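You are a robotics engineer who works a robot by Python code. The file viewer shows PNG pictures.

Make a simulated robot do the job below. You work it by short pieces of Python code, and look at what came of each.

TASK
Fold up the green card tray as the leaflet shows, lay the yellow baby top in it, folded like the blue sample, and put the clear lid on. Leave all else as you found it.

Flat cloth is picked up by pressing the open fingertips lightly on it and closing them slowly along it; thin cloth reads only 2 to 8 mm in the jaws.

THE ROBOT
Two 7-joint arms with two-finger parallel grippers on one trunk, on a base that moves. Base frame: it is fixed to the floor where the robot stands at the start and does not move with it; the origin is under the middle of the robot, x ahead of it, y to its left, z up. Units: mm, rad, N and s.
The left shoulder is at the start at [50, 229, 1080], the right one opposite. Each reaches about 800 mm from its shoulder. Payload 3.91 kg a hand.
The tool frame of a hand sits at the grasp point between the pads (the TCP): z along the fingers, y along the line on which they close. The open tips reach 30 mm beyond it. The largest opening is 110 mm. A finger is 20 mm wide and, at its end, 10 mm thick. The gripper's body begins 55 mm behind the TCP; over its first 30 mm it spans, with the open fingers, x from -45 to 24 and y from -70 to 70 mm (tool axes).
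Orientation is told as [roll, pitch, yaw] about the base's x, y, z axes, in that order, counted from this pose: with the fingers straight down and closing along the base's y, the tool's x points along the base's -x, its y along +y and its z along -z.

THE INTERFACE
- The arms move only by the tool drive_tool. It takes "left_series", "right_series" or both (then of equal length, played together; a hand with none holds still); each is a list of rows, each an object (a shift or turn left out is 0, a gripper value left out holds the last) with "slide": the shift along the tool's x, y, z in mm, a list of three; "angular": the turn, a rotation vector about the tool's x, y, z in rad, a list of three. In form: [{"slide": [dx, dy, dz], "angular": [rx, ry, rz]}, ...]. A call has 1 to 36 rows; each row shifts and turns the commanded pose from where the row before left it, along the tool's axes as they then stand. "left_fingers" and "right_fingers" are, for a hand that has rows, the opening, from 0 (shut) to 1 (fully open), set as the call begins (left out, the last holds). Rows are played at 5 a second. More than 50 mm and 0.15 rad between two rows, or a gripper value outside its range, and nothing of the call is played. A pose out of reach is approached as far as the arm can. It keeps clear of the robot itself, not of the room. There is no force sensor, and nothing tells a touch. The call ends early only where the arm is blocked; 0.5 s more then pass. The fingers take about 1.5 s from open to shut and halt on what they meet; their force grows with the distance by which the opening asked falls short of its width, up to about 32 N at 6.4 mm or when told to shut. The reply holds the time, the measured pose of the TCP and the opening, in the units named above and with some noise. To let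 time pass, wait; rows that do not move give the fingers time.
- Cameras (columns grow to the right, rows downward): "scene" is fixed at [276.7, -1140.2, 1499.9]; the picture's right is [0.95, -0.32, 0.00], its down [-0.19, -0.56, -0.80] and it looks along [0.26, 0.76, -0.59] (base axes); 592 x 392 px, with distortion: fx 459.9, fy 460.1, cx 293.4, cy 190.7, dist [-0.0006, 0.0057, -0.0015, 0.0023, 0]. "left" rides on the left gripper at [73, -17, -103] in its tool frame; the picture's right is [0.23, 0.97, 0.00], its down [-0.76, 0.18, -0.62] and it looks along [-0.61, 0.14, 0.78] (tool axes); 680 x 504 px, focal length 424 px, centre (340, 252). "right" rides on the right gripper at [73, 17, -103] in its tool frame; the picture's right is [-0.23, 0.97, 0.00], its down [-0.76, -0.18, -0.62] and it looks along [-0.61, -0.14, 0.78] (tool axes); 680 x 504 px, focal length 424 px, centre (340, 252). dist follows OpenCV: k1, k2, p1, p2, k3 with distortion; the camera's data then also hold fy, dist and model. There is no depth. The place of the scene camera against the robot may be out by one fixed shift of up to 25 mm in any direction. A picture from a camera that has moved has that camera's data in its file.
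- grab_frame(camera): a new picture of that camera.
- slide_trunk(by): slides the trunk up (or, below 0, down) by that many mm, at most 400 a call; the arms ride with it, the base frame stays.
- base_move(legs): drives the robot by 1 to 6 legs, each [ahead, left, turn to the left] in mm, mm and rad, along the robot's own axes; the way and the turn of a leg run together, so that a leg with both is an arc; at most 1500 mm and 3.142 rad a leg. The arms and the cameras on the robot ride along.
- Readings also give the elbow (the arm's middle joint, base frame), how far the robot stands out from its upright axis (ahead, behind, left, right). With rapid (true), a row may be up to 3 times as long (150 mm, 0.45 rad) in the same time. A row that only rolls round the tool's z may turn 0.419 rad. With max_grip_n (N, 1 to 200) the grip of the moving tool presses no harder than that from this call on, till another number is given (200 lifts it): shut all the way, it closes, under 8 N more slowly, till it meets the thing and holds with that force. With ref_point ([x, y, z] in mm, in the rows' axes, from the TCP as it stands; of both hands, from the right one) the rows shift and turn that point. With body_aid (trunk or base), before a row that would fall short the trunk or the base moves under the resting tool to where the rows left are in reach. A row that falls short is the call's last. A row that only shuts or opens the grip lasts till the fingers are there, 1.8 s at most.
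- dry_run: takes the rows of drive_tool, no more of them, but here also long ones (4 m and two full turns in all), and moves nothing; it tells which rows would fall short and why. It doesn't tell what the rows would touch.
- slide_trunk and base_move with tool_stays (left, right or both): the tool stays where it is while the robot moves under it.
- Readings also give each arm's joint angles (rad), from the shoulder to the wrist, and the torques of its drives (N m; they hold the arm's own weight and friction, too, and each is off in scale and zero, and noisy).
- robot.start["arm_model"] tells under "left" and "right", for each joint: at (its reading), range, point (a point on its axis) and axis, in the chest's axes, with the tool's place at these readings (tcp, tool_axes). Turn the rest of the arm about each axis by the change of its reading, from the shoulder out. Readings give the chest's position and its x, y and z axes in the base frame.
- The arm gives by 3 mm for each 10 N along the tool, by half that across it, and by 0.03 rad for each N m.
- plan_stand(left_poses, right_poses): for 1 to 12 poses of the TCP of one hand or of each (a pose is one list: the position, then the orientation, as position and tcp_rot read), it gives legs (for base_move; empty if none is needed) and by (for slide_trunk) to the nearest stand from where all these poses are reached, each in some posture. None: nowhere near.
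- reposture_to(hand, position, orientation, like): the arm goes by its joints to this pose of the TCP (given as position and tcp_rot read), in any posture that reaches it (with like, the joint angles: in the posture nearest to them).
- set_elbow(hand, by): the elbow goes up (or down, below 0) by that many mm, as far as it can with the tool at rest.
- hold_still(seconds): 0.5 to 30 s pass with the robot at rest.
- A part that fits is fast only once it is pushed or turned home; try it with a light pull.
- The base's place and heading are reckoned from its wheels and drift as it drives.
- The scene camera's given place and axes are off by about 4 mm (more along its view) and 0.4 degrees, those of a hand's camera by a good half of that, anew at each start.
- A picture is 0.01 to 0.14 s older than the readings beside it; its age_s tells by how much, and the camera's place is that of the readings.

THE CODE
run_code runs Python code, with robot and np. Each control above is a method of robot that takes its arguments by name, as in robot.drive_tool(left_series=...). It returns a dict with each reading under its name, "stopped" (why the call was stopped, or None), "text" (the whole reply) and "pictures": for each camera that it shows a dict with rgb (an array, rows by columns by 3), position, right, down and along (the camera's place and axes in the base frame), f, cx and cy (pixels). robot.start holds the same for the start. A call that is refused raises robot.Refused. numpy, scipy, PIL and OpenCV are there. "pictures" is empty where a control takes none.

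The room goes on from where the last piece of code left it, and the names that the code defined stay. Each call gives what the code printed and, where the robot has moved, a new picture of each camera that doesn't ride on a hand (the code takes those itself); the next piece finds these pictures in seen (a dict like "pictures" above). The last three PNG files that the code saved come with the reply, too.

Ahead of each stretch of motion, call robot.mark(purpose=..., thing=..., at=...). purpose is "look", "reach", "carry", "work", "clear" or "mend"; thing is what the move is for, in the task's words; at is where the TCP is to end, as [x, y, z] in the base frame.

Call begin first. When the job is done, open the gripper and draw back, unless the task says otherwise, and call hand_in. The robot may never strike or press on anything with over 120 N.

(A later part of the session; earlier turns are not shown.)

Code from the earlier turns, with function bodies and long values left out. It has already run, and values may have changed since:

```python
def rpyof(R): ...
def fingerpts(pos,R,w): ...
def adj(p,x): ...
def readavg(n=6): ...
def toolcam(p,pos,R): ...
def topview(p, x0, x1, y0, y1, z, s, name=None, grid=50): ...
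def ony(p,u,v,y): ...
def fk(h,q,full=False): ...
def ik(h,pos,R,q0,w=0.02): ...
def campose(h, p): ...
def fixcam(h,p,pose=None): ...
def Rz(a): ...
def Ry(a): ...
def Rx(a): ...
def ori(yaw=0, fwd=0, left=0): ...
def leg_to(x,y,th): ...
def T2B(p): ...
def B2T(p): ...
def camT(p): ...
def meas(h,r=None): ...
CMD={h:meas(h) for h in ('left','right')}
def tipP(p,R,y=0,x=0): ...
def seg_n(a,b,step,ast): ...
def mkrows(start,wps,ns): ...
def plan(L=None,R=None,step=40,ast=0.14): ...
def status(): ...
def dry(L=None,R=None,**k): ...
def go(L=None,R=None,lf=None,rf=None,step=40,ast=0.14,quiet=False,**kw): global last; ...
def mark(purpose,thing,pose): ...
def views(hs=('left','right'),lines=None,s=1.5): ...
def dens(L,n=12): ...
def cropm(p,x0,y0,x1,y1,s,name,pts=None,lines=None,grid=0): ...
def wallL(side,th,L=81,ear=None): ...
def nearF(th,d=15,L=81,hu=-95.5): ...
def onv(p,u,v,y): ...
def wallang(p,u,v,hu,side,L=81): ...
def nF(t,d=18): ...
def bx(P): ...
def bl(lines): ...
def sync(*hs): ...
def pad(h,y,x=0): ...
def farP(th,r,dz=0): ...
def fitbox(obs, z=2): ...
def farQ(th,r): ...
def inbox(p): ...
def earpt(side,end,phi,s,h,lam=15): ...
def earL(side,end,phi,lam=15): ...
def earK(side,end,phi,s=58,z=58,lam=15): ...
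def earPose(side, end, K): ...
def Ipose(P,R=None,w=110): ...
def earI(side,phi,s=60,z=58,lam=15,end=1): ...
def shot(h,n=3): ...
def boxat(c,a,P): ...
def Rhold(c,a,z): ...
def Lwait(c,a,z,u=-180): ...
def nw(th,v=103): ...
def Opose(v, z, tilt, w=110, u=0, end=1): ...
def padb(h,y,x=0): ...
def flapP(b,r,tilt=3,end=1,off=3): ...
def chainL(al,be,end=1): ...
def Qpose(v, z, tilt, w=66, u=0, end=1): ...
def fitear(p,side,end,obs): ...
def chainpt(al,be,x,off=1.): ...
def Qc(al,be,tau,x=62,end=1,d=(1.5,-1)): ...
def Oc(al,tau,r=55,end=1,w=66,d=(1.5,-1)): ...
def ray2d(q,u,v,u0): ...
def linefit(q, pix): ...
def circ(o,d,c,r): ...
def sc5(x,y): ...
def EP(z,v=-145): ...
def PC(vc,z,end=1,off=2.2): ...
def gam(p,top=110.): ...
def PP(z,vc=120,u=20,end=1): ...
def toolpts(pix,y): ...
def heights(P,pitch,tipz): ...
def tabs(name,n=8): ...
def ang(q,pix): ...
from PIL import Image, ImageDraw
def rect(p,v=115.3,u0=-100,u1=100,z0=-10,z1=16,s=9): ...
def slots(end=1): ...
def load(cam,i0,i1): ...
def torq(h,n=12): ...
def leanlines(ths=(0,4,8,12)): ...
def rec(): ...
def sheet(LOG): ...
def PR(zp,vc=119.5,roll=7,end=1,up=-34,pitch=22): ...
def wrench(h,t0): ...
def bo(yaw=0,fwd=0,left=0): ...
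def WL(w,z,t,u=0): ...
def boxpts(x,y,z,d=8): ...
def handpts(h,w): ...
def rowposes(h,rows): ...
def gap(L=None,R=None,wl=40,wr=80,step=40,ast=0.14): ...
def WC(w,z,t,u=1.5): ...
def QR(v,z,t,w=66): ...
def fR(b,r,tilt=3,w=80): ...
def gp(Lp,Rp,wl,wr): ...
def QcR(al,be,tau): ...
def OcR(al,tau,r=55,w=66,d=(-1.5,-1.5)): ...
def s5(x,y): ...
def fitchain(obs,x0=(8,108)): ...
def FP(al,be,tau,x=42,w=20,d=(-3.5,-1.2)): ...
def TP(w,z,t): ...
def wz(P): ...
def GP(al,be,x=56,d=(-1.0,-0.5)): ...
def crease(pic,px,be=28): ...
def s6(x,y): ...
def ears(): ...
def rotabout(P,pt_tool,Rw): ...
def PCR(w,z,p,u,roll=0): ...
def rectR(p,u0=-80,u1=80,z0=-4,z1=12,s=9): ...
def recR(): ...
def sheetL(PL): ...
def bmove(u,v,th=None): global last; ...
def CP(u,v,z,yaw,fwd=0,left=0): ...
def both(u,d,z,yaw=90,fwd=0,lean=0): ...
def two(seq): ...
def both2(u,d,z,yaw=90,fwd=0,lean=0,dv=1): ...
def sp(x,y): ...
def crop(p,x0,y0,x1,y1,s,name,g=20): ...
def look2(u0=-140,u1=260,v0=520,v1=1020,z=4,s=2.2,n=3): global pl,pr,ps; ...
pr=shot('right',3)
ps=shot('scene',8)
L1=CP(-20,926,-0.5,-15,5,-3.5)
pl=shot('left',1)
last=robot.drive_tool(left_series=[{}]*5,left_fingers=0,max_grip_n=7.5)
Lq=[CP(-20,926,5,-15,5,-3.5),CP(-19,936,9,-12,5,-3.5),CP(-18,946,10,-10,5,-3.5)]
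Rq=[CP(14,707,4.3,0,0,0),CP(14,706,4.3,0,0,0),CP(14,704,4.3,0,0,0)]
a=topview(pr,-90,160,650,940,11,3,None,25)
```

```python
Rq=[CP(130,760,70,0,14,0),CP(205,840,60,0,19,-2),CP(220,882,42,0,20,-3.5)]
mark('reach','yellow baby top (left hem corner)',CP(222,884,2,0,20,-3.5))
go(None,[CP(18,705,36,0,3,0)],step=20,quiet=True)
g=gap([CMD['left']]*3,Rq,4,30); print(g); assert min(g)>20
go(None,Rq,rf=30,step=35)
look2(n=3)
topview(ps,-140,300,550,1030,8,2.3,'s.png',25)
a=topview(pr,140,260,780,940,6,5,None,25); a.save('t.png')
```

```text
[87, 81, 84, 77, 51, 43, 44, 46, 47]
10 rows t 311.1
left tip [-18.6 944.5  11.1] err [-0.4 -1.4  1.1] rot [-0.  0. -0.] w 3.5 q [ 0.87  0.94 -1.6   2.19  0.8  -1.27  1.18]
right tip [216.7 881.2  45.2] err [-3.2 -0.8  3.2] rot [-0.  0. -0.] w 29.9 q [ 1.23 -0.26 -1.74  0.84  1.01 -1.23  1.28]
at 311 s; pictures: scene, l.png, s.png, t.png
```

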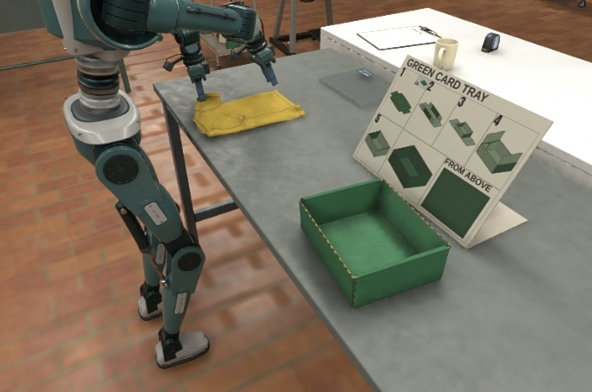

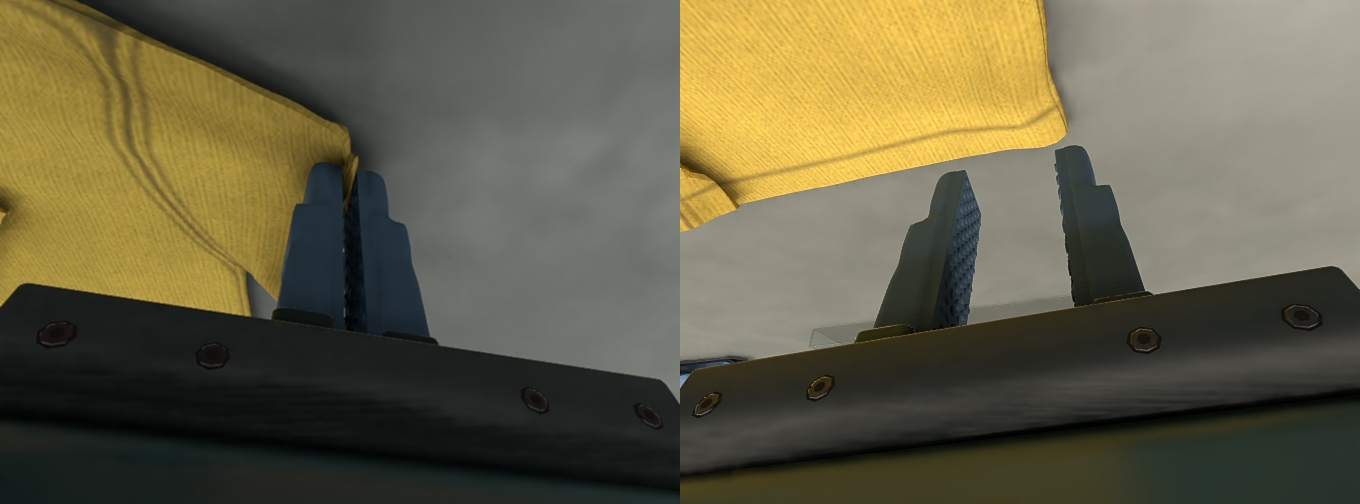

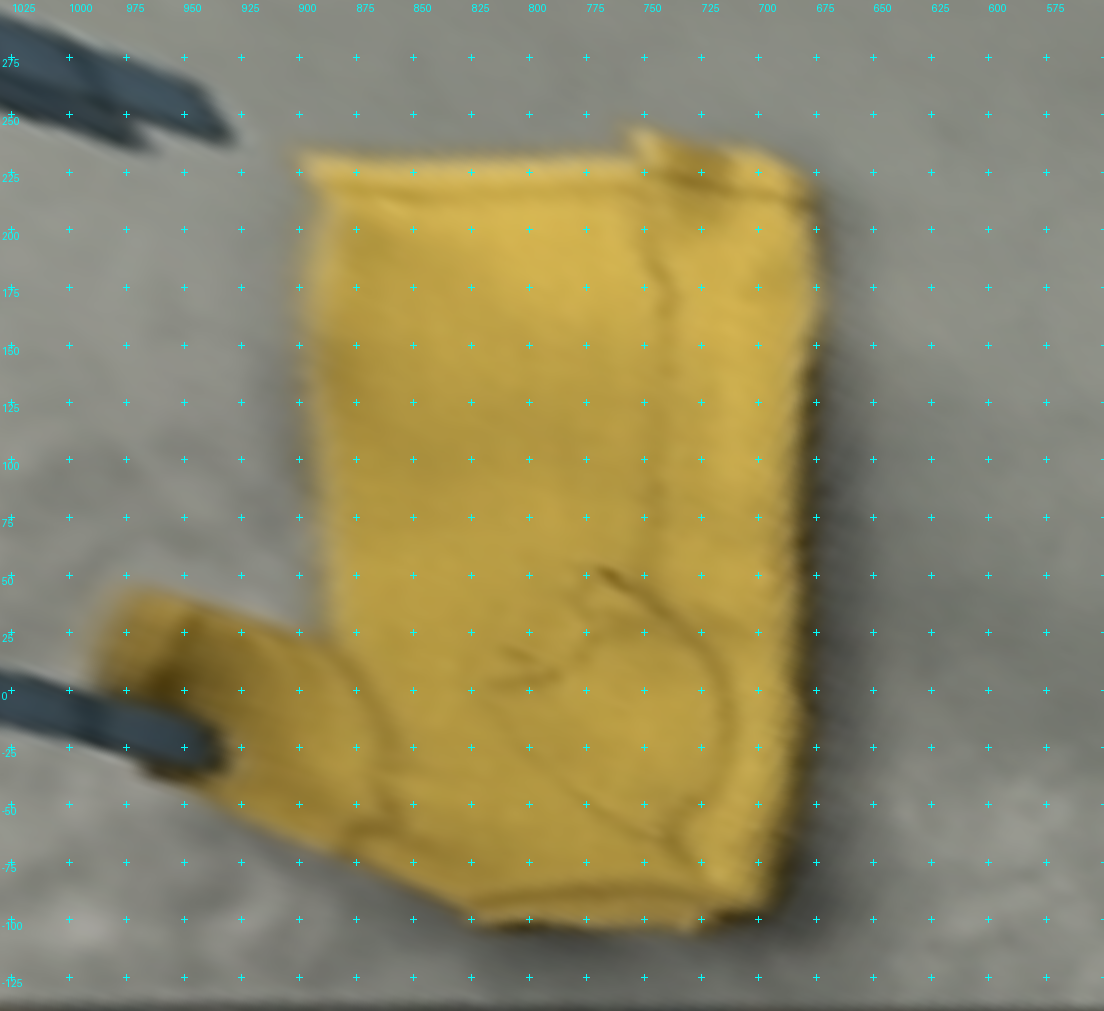

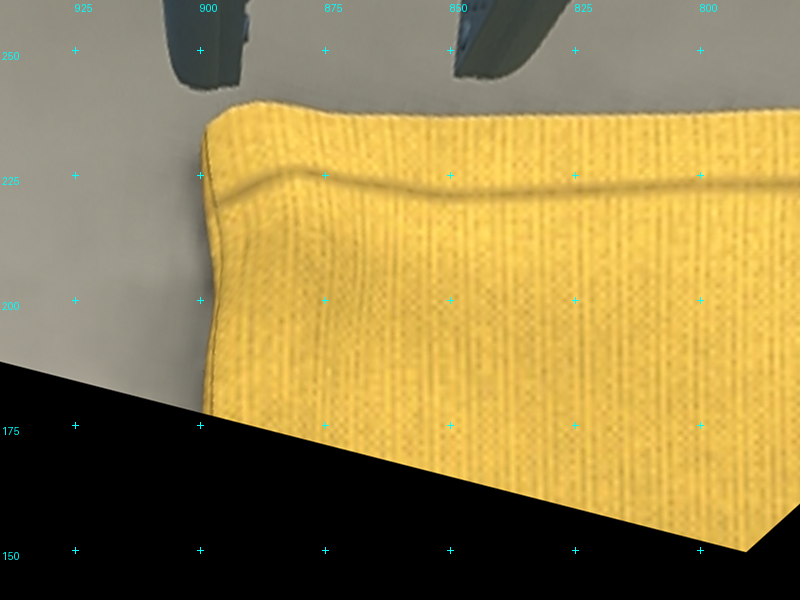

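```python
R1=CP(226,887.5,-0.5,0,20,-3.5)
go(None,[CP(225,887.5,18,0,20,-3.5),R1],step=20)
pr0=shot('right',1)
mark('work','yellow baby top (pinch the left hem corner)',R1)
last=robot.drive_tool(right_series=[{}]*5,right_fingers=0,max_grip_n=7.5)
print(last['t']); status()
pr=shot('right',2); ps=shot('scene',4)
im=Image.new('RGB',(1360,504)); im.paste(Image.fromarray(pr0['rgb']),(0,0)); im.paste(Image.fromarray(pr['rgb']),(680,0)); im.save('l.png')
topview(ps,-140,300,550,1030,8,2.3,'s.png',25)
```

```text
3 rows t 312.1
left tip [-19.  944.9  10.2] err [-1.  -1.1  0.2] rot [-0.  0. -0.] w 3.5 q [ 0.87  0.94 -1.6   2.19  0.8  -1.27  1.18]
right tip [222.1 886.6   4.7] err [-3.9 -0.9  5.2] rot [ 0.  0. -0.] w 29.6 q [ 1.13 -0.37 -1.75  0.57  0.98 -1.12  1.18]
314.8
left tip [-18.8 945.    9.9] err [-0.8 -0.9 -0.1] rot [-0.  0. -0.] w 3.5 q [ 0.87  0.94 -1.6   2.19  0.8  -1.27  1.18]
right tip [222.3 887.    5.2] err [-3.8 -0.6  5.7] rot [ 0.   -0.01  0.01] w 3.7 q [ 1.13 -0.36 -1.75  0.59  0.98 -1.12  1.18]
at 315 s; pictures: scene, l.png, s.png
```

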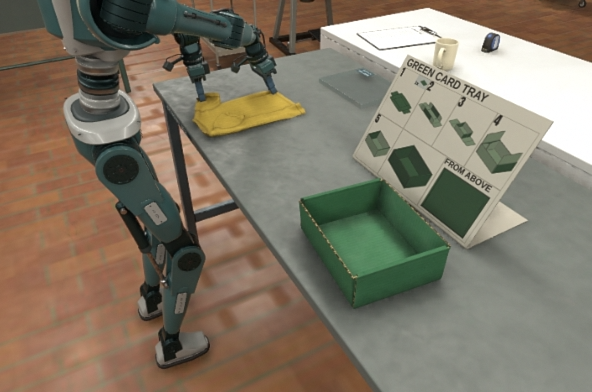

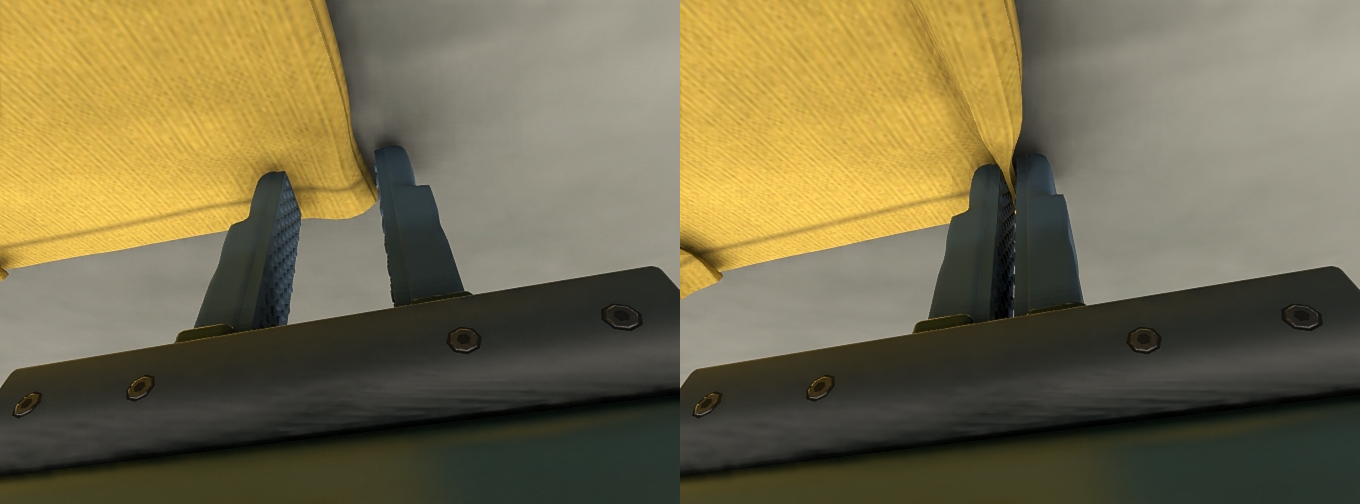

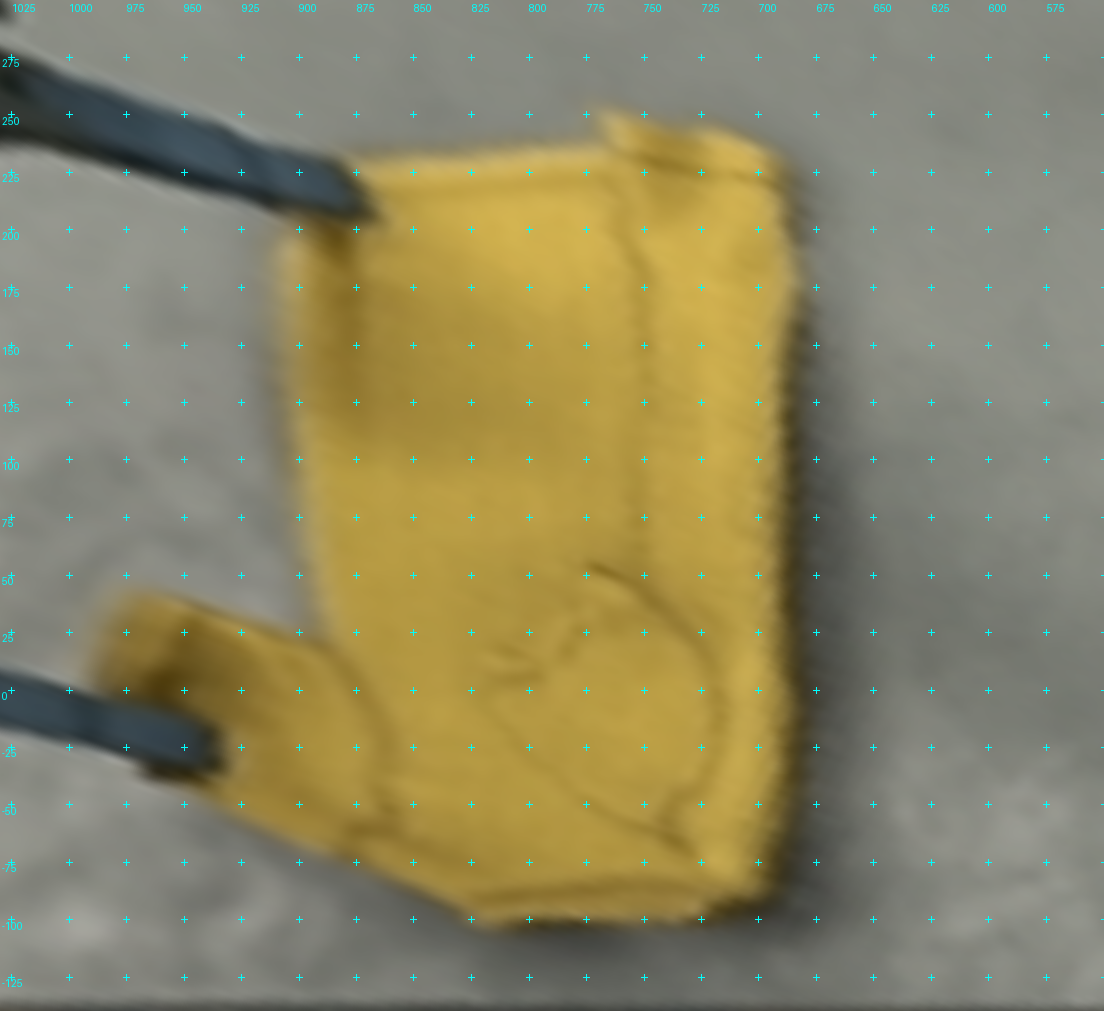

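```python
Rq=[CP(226,882,15,0,19,3),CP(226,868,30,0,17,12),CP(226,846,37,0,15,22),CP(226,826,32,0,13,32),CP(226,812,21,0,12,40)]
Lq=[CP(-18,930,38,-6,7,0),CP(-18,893,72,-2,9,5),CP(-18,838,86,0,10,11),CP(-18,785,62,0,10,18),CP(-18,754,25,0,10,25)]
g=gap(Lq,Rq,4,4); print(g); dry(Lq,Rq); assert min(g)>20
mark('work','yellow baby top (fold the left side in)',Lq[-1])
go(Lq,Rq,lf=0,rf=0,max_grip_n=20,step=18,ast=0.08)
look2(n=3)
topview(ps,-140,300,550,1030,8,2.3,'s.png',25)
a=topview(pr,130,270,660,920,10,3,None,25); b=topview(pl,-110,60,660,920,10,3,None,25)
im=Image.new('RGB',(a.width,a.height+b.height)); im.paste(a,(0,0)); im.paste(b,(0,a.height)); im.save('t.png')
```

```text
[55, 57, 59, 62, 66, 69, 73, 77, 79]
9 rows
every row is in reach
16 rows t 318.5
left tip [-18.5 754.2  27.9] err [-0.3  0.3  2.9] rot [-0.    0.01 -0.  ] w 3.5 q [ 1.17 -0.12 -1.93  1.59  1.11 -1.76  1.88]
right tip [222.7 811.3  20.4] err [-3.3 -0.7 -0.6] rot [-0.  0.  0.] w 3.3 q [ 0.97  0.3  -1.4   1.12  1.56 -0.72  0.48]
at 319 s; pictures: scene, l.png, s.png, t.png
```

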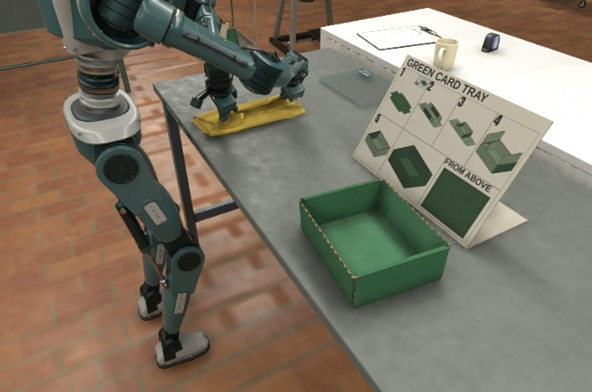

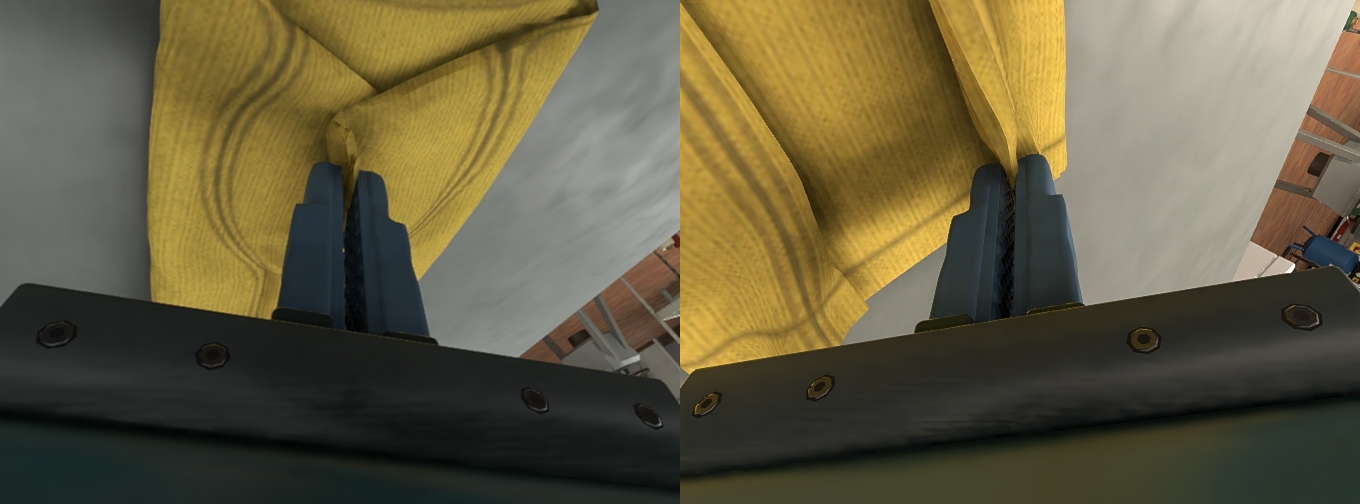

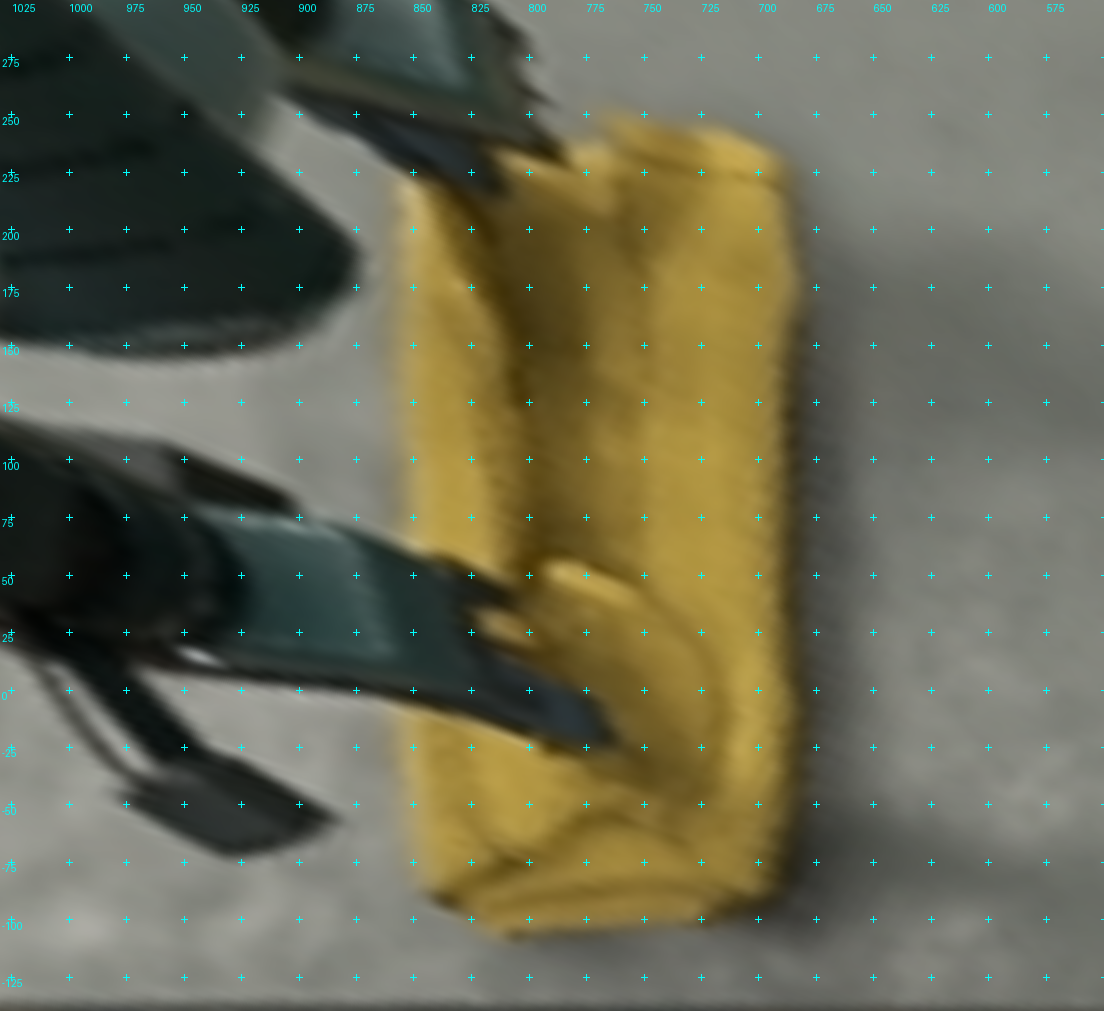

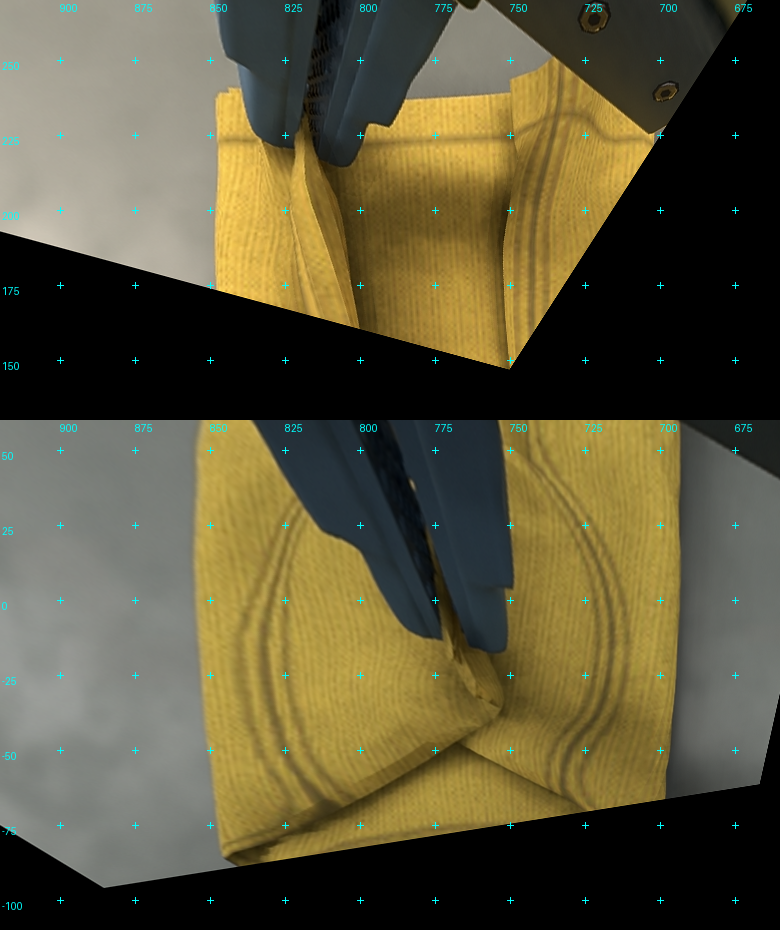

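```python
Lq=[CP(-18,745,29,0,10,25),CP(-18,728,42,0,10,22),CP(-12,735,80,-10,10,12),CP(10,800,110,-35,10,0),CP(70,860,120,-65,10,-5)]
Rq=[CP(226,802,31,0,12,40),CP(224,772,50,0,12,35),CP(222,720,85,15,10,22),CP(215,680,105,45,8,12),CP(200,680,115,70,6,8)]
g=gap(Lq,Rq,36,36); print(g); dry(Lq,Rq); assert min(g)>20
mark('clear','yellow baby top',Lq[-1])
last=robot.drive_tool(left_series=[{}],right_series=[{}],left_fingers=24/110,right_fingers=18/110)
go(Lq,Rq,lf=36,rf=36,step=30)
look2(n=4)
topview(ps,-140,300,550,1030,8,2.3,'s.png',25)
crop(ps,180,70,320,160,9,'t.png',10)
```

```text
[79, 78, 72, 69, 73, 85, 104, 129, 132, 123, 115, 111, 112]
13 rows
every row is in reach
14 rows t 322.8
left tip [ 69.  861.9 121.8] err [-1.1  2.1  1.8] rot [-0.01 -0.   -0.  ] w 36.7 q [ 1.53  0.64 -1.88  2.1   1.18 -1.2   0.42]
right tip [196.6 680.5 117.1] err [-3.3  0.5  2.2] rot [-0.    0.01  0.  ] w 36.4 q [ 1.39  0.51 -1.65  1.52  1.4  -1.23 -0.19]
at 323 s; pictures: scene, l.png, s.png, t.png
```

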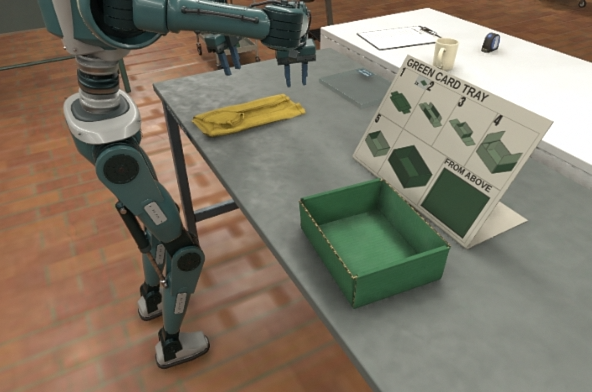

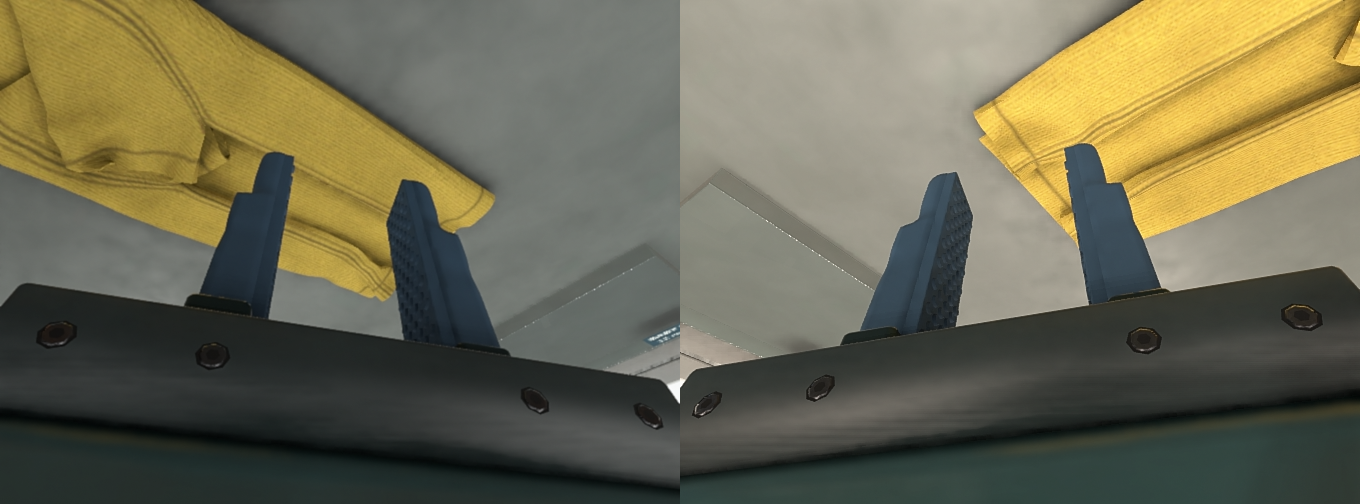

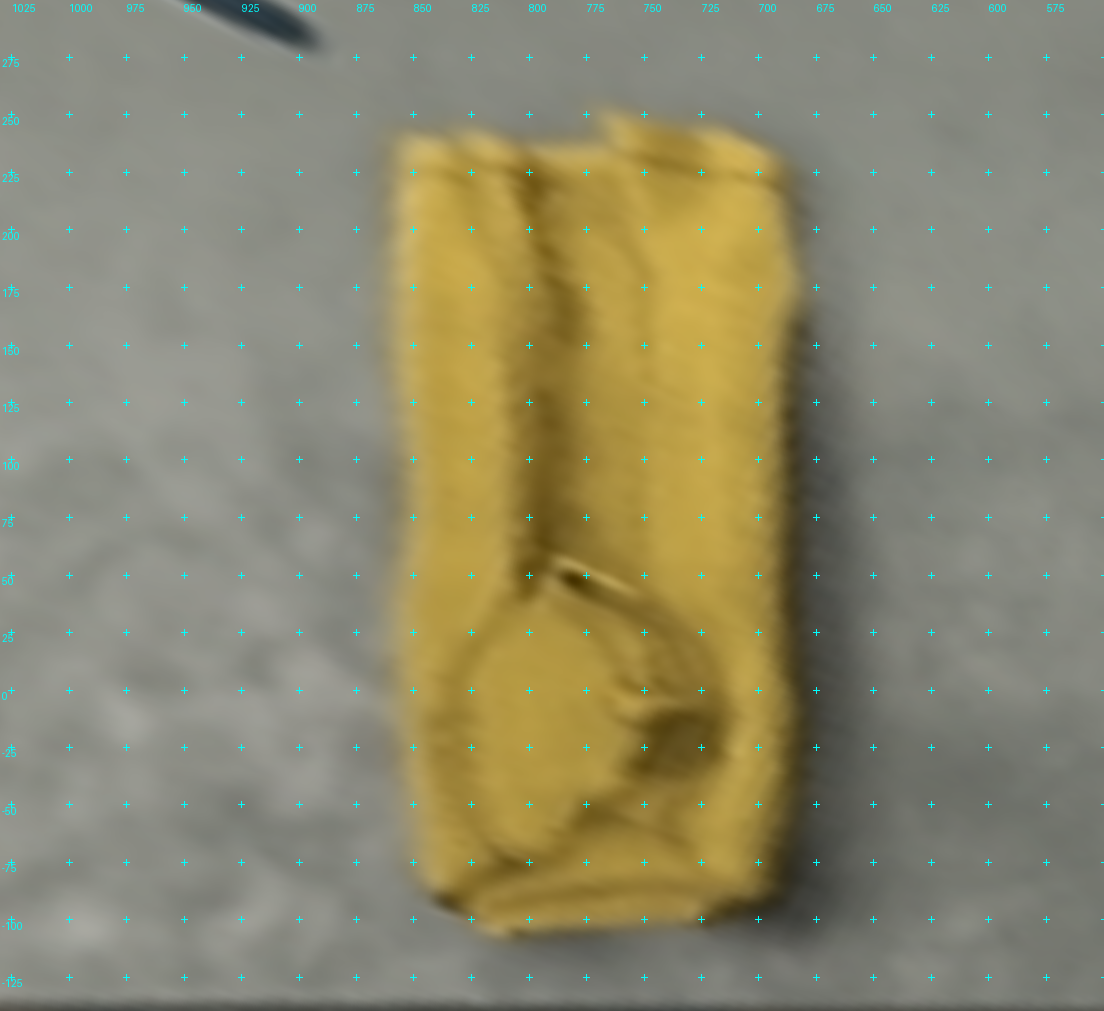

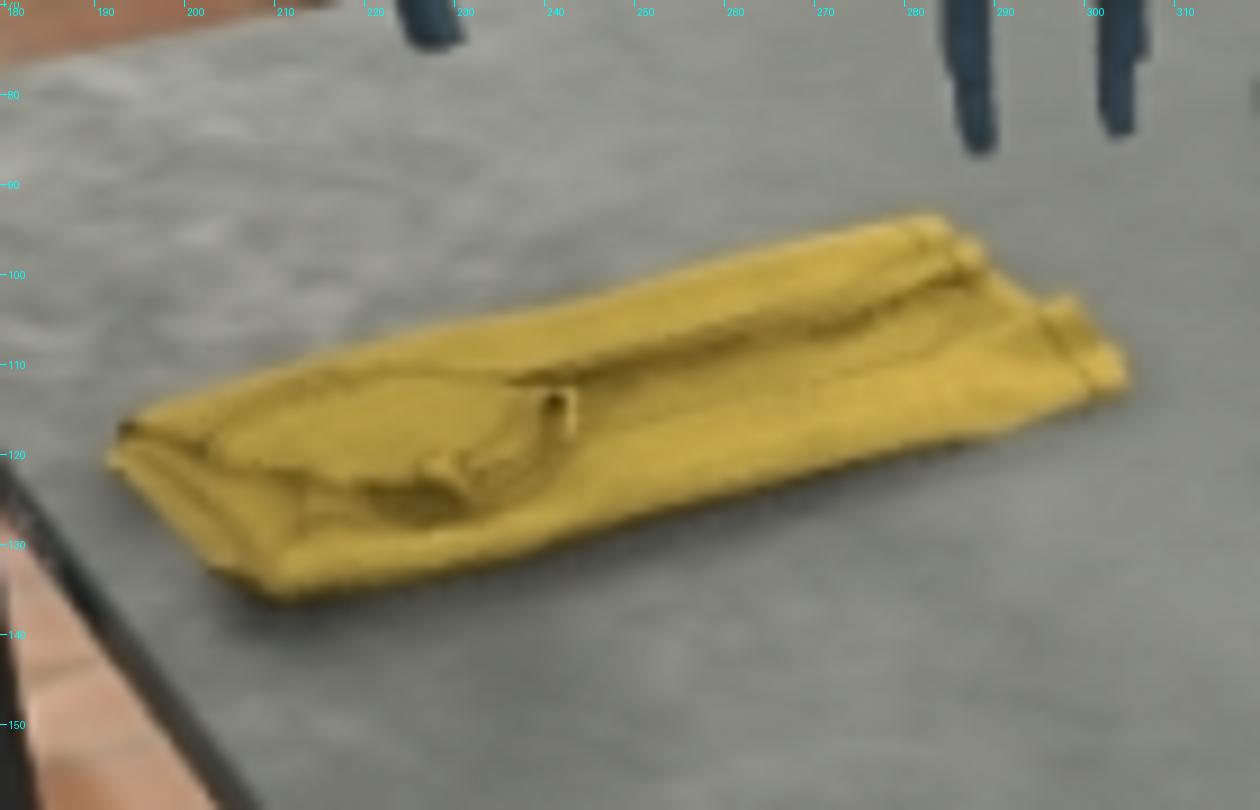

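```python
a=topview(pl,-110,270,660,890,10,2.6,None,25); b=topview(pr,-110,270,660,890,10,2.6,None,25)
im=Image.new('RGB',(a.width*2,a.height)); im.paste(a,(0,0)); im.paste(b,(a.width,0)); im.save('r.png')
VC=772
Lq=[CP(170,860,100,-82,2,-8),CP(222,836,52,-90,-5,-8)]
Rq=[CP(212,692,95,82,0,8),CP(222,708,52,90,-5,8)]
g=gap(Lq,Rq,36,36); print(g); dry(Lq+[CP(226,831,1,-90,-6,-8)],Rq+[CP(226,713,1,90,-6,8)]); assert min(g)>20
mark('reach','yellow baby top (hem corners)',CP(226,831,1,-90,-6,-8))
go(Lq,Rq,step=35)
look2(n=3)
a=topview(pl,160,280,770,880,10,5,None,10); b=topview(pr,160,280,665,775,10,5,None,10)
im=Image.new('RGB',(a.width*2,a.height)); im.paste(a,(0,0)); im.paste(b,(a.width,0)); im.save('t.png')
```

```text
[100, 93, 89, 74, 62]
7 rows
every row is in reach
7 rows t 324.7
left tip [219.6 833.6  51.7] err [-2.3 -2.3 -0.3] rot [-0.    0.01 -0.  ] w 36.7 q [ 1.35  0.24 -1.78  1.    1.7  -1.21 -0.83]
right tip [220.  706.6  55.7] err [-1.8 -1.4  3.7] rot [-0.    0.01  0.  ] w 36.4 q [ 1.28  0.25 -1.62  1.02  1.56 -1.29 -0.82]
at 325 s; pictures: scene, r.png, l.png, t.png
```

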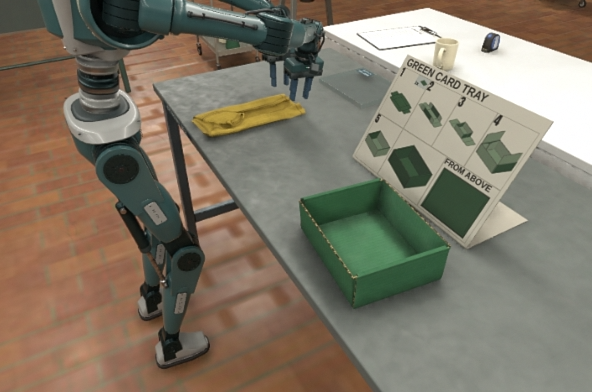

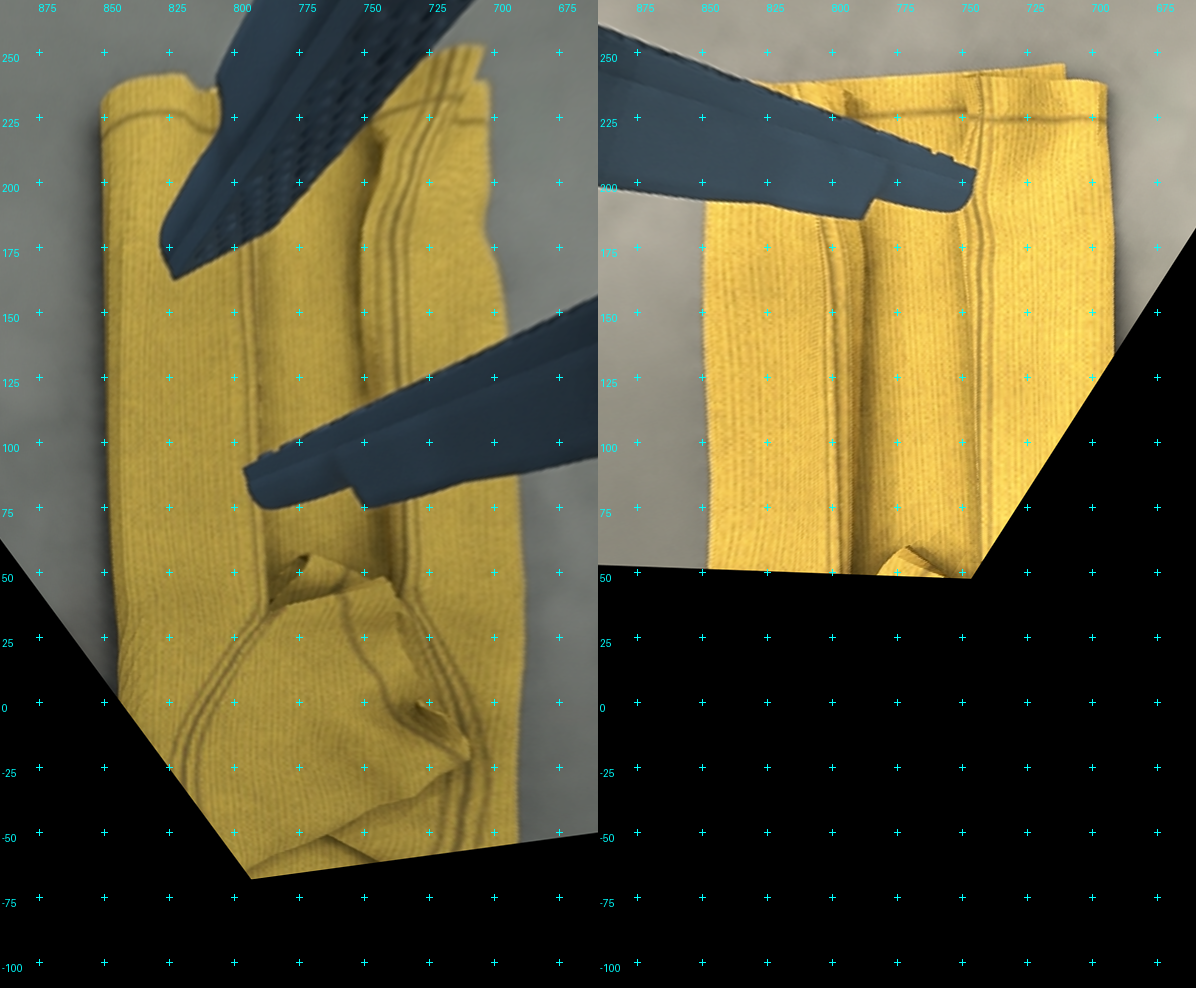

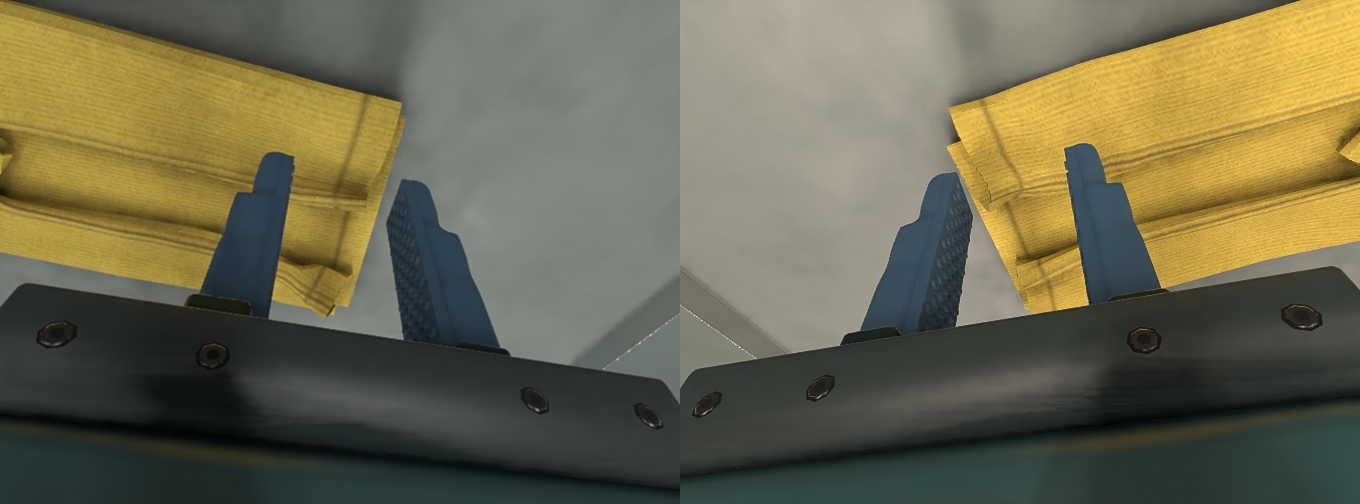

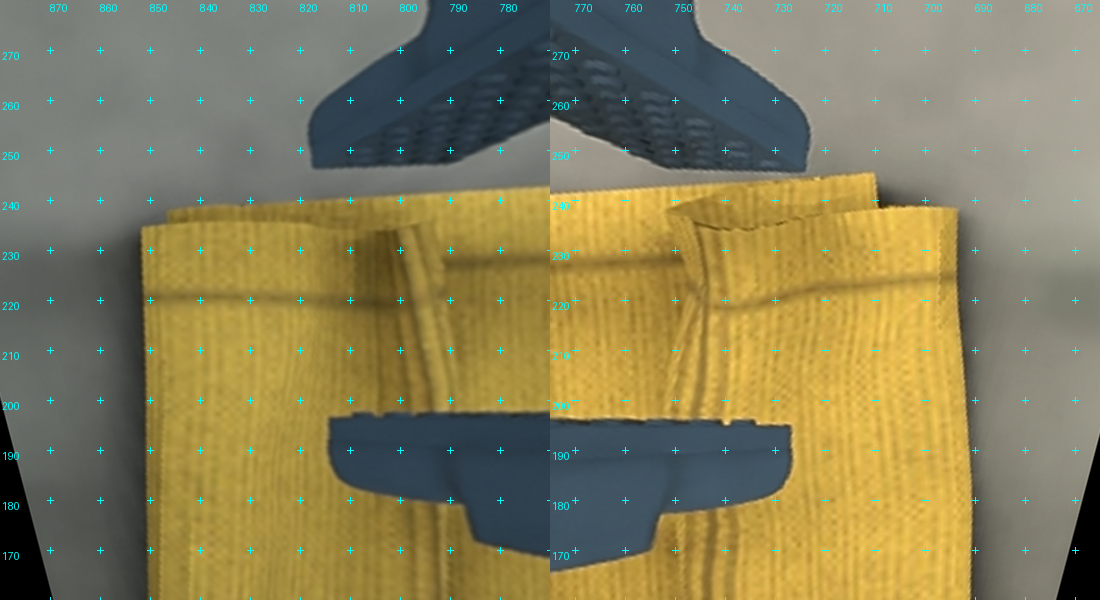

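```python
L1=CP(227.5,831,1,-90,-5,-8); R1=CP(233.5,719.5,-2,90,-5,8)
go([CP(227,831,22,-90,-5,-8),L1],[CP(233,719,22,90,-5,8),R1],step=20)
pl0=shot('left',1); pr0=shot('right',1)
mark('work','yellow baby top (pinch the hem corners)',L1)
last=robot.drive_tool(left_series=[{}]*5,right_series=[{}]*5,left_fingers=0,right_fingers=0,max_grip_n=7.5)
print(last['t']); status()
look2(n=3)
im=Image.new('RGB',(1360,504)); im.paste(Image.fromarray(pl0['rgb']),(0,0)); im.paste(Image.fromarray(pr0['rgb']),(680,0)); im.save('r.png')
topview(ps,-140,300,550,1030,8,2.3,'s.png',25)
```

```text
4 rows t 325.7
left tip [225.4 832.6   4.4] err [-2.   1.8  3.4] rot [-0.  0.  0.] w 36.5 q [ 1.25  0.15 -1.77  0.81  1.68 -1.16 -0.93]
right tip [226.9 719.4   4.6] err [-6.6 -0.1  6.6] rot [ 0. -0.  0.] w 36.6 q [ 1.21  0.12 -1.66  0.76  1.58 -1.2  -0.94]
329.1
left tip [226.  832.1   4.1] err [-1.7  1.2  3.1] rot [-0. -0. -0.] w 5.8 q [ 1.25  0.16 -1.76  0.82  1.67 -1.16 -0.93]
right tip [226.7 719.6   4.3] err [-7.  -0.   6.3] rot [ 0. -0.  0.] w 7.8 q [ 1.21  0.12 -1.66  0.78  1.58 -1.2  -0.93]
at 329 s; pictures: scene, l.png, r.png, s.png
```

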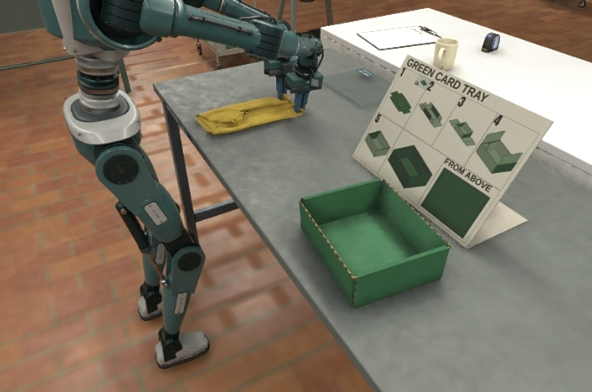

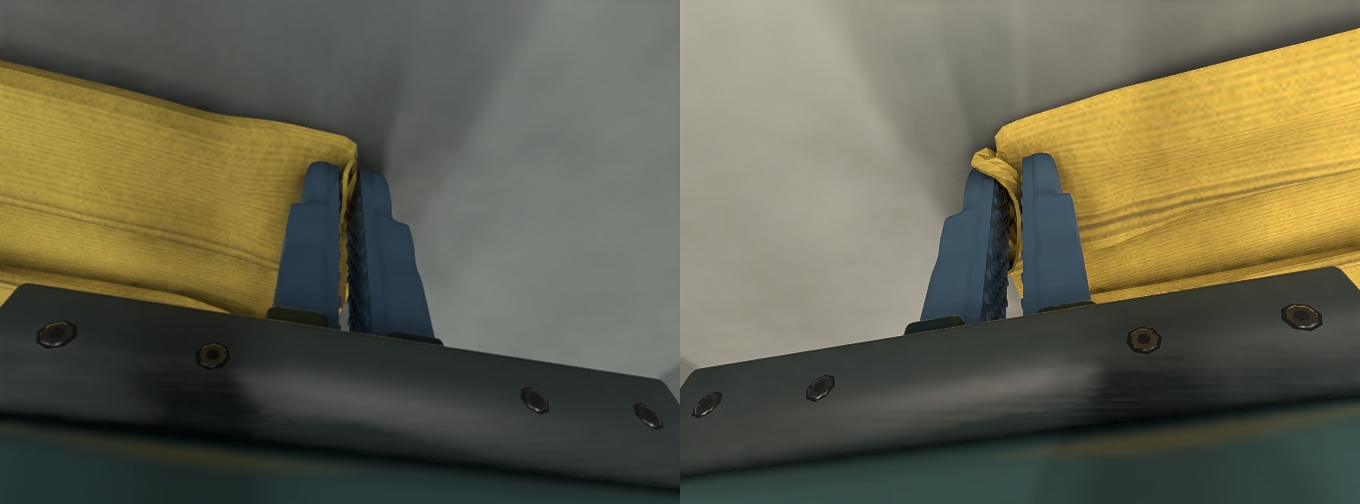

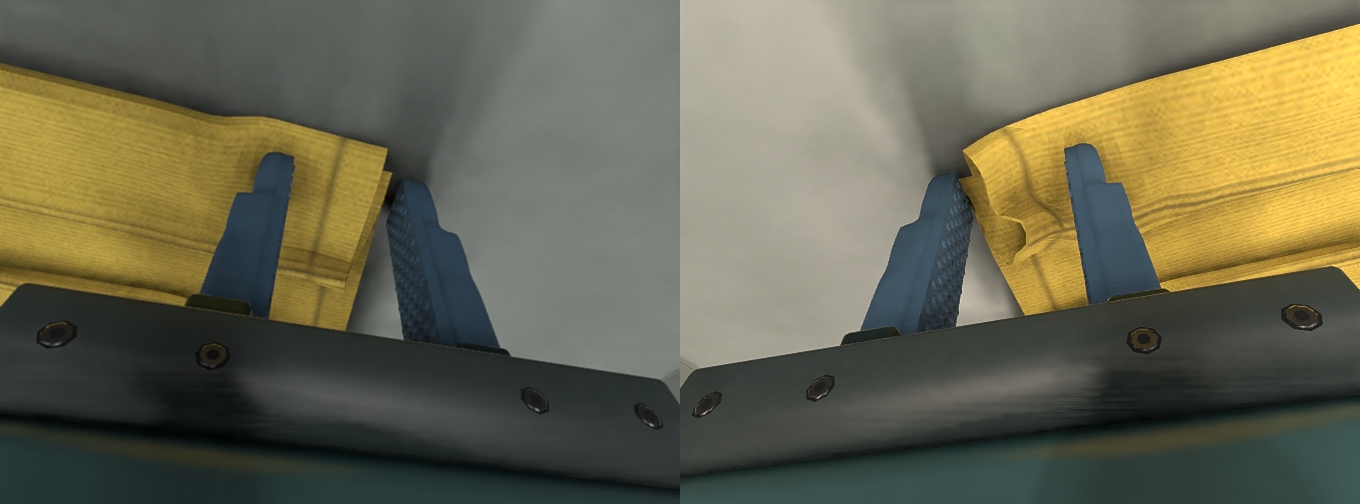

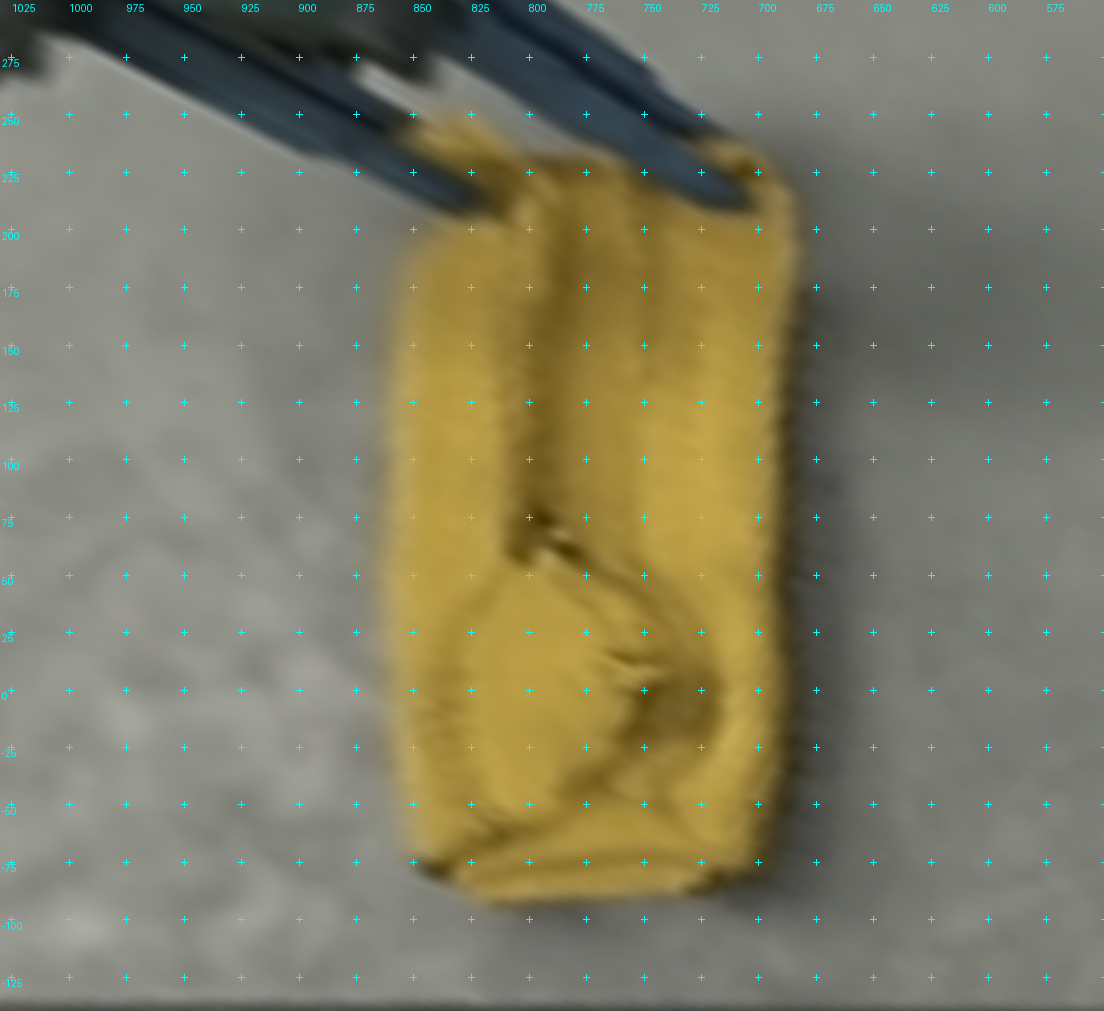

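```python
def pair(u,z,fwd,vl=831,vr=719.5,lean=8,du=3.0,dz=-1.5): return CP(u,vl,z,-90,fwd,-lean),CP(u+du,vr,z+dz,90,fwd,lean)
s=[pair(218,35,-2),pair(185,82,5),pair(130,112,12),pair(70,112,18,830,718.5),pair(25,92,22,829,717.5)]
s2=[pair(-22,58,25,828.5,717),pair(-44,30,27,828,716.5)]
print(gap(**two(s+s2),wl=6,wr=6)); dry(**two(s+s2))
mark('work','yellow baby top (fold in half)',s2[-1][0])
go(**two(s),lf=0,rf=0,max_grip_n=25,step=22)
look2(n=3)
topview(ps,-140,300,550,1030,8,2.3,'s.png',25)
crop(ps,180,60,320,150,9,'t.png',10)
```

```text
[46, 46, 46, 46, 46, 46, 46, 46, 46, 46, 46, 46]
12 rows
every row is in reach
14 rows t 332.5
left tip [ 24.5 827.2  92.5] err [-0.5 -1.6  0.5] rot [-0.01  0.    0.  ] w 3.9 q [ 1.43  0.52 -2.02  2.27  0.7  -1.26  0.39]
right tip [ 26.2 720.   93.2] err [-1.7  2.7  2.8] rot [-0.01  0.   -0.  ] w 3.3 q [ 1.3   0.53 -1.88  2.25  0.69 -1.36  0.3 ]
at 333 s; pictures: scene, l.png, s.png, t.png
```

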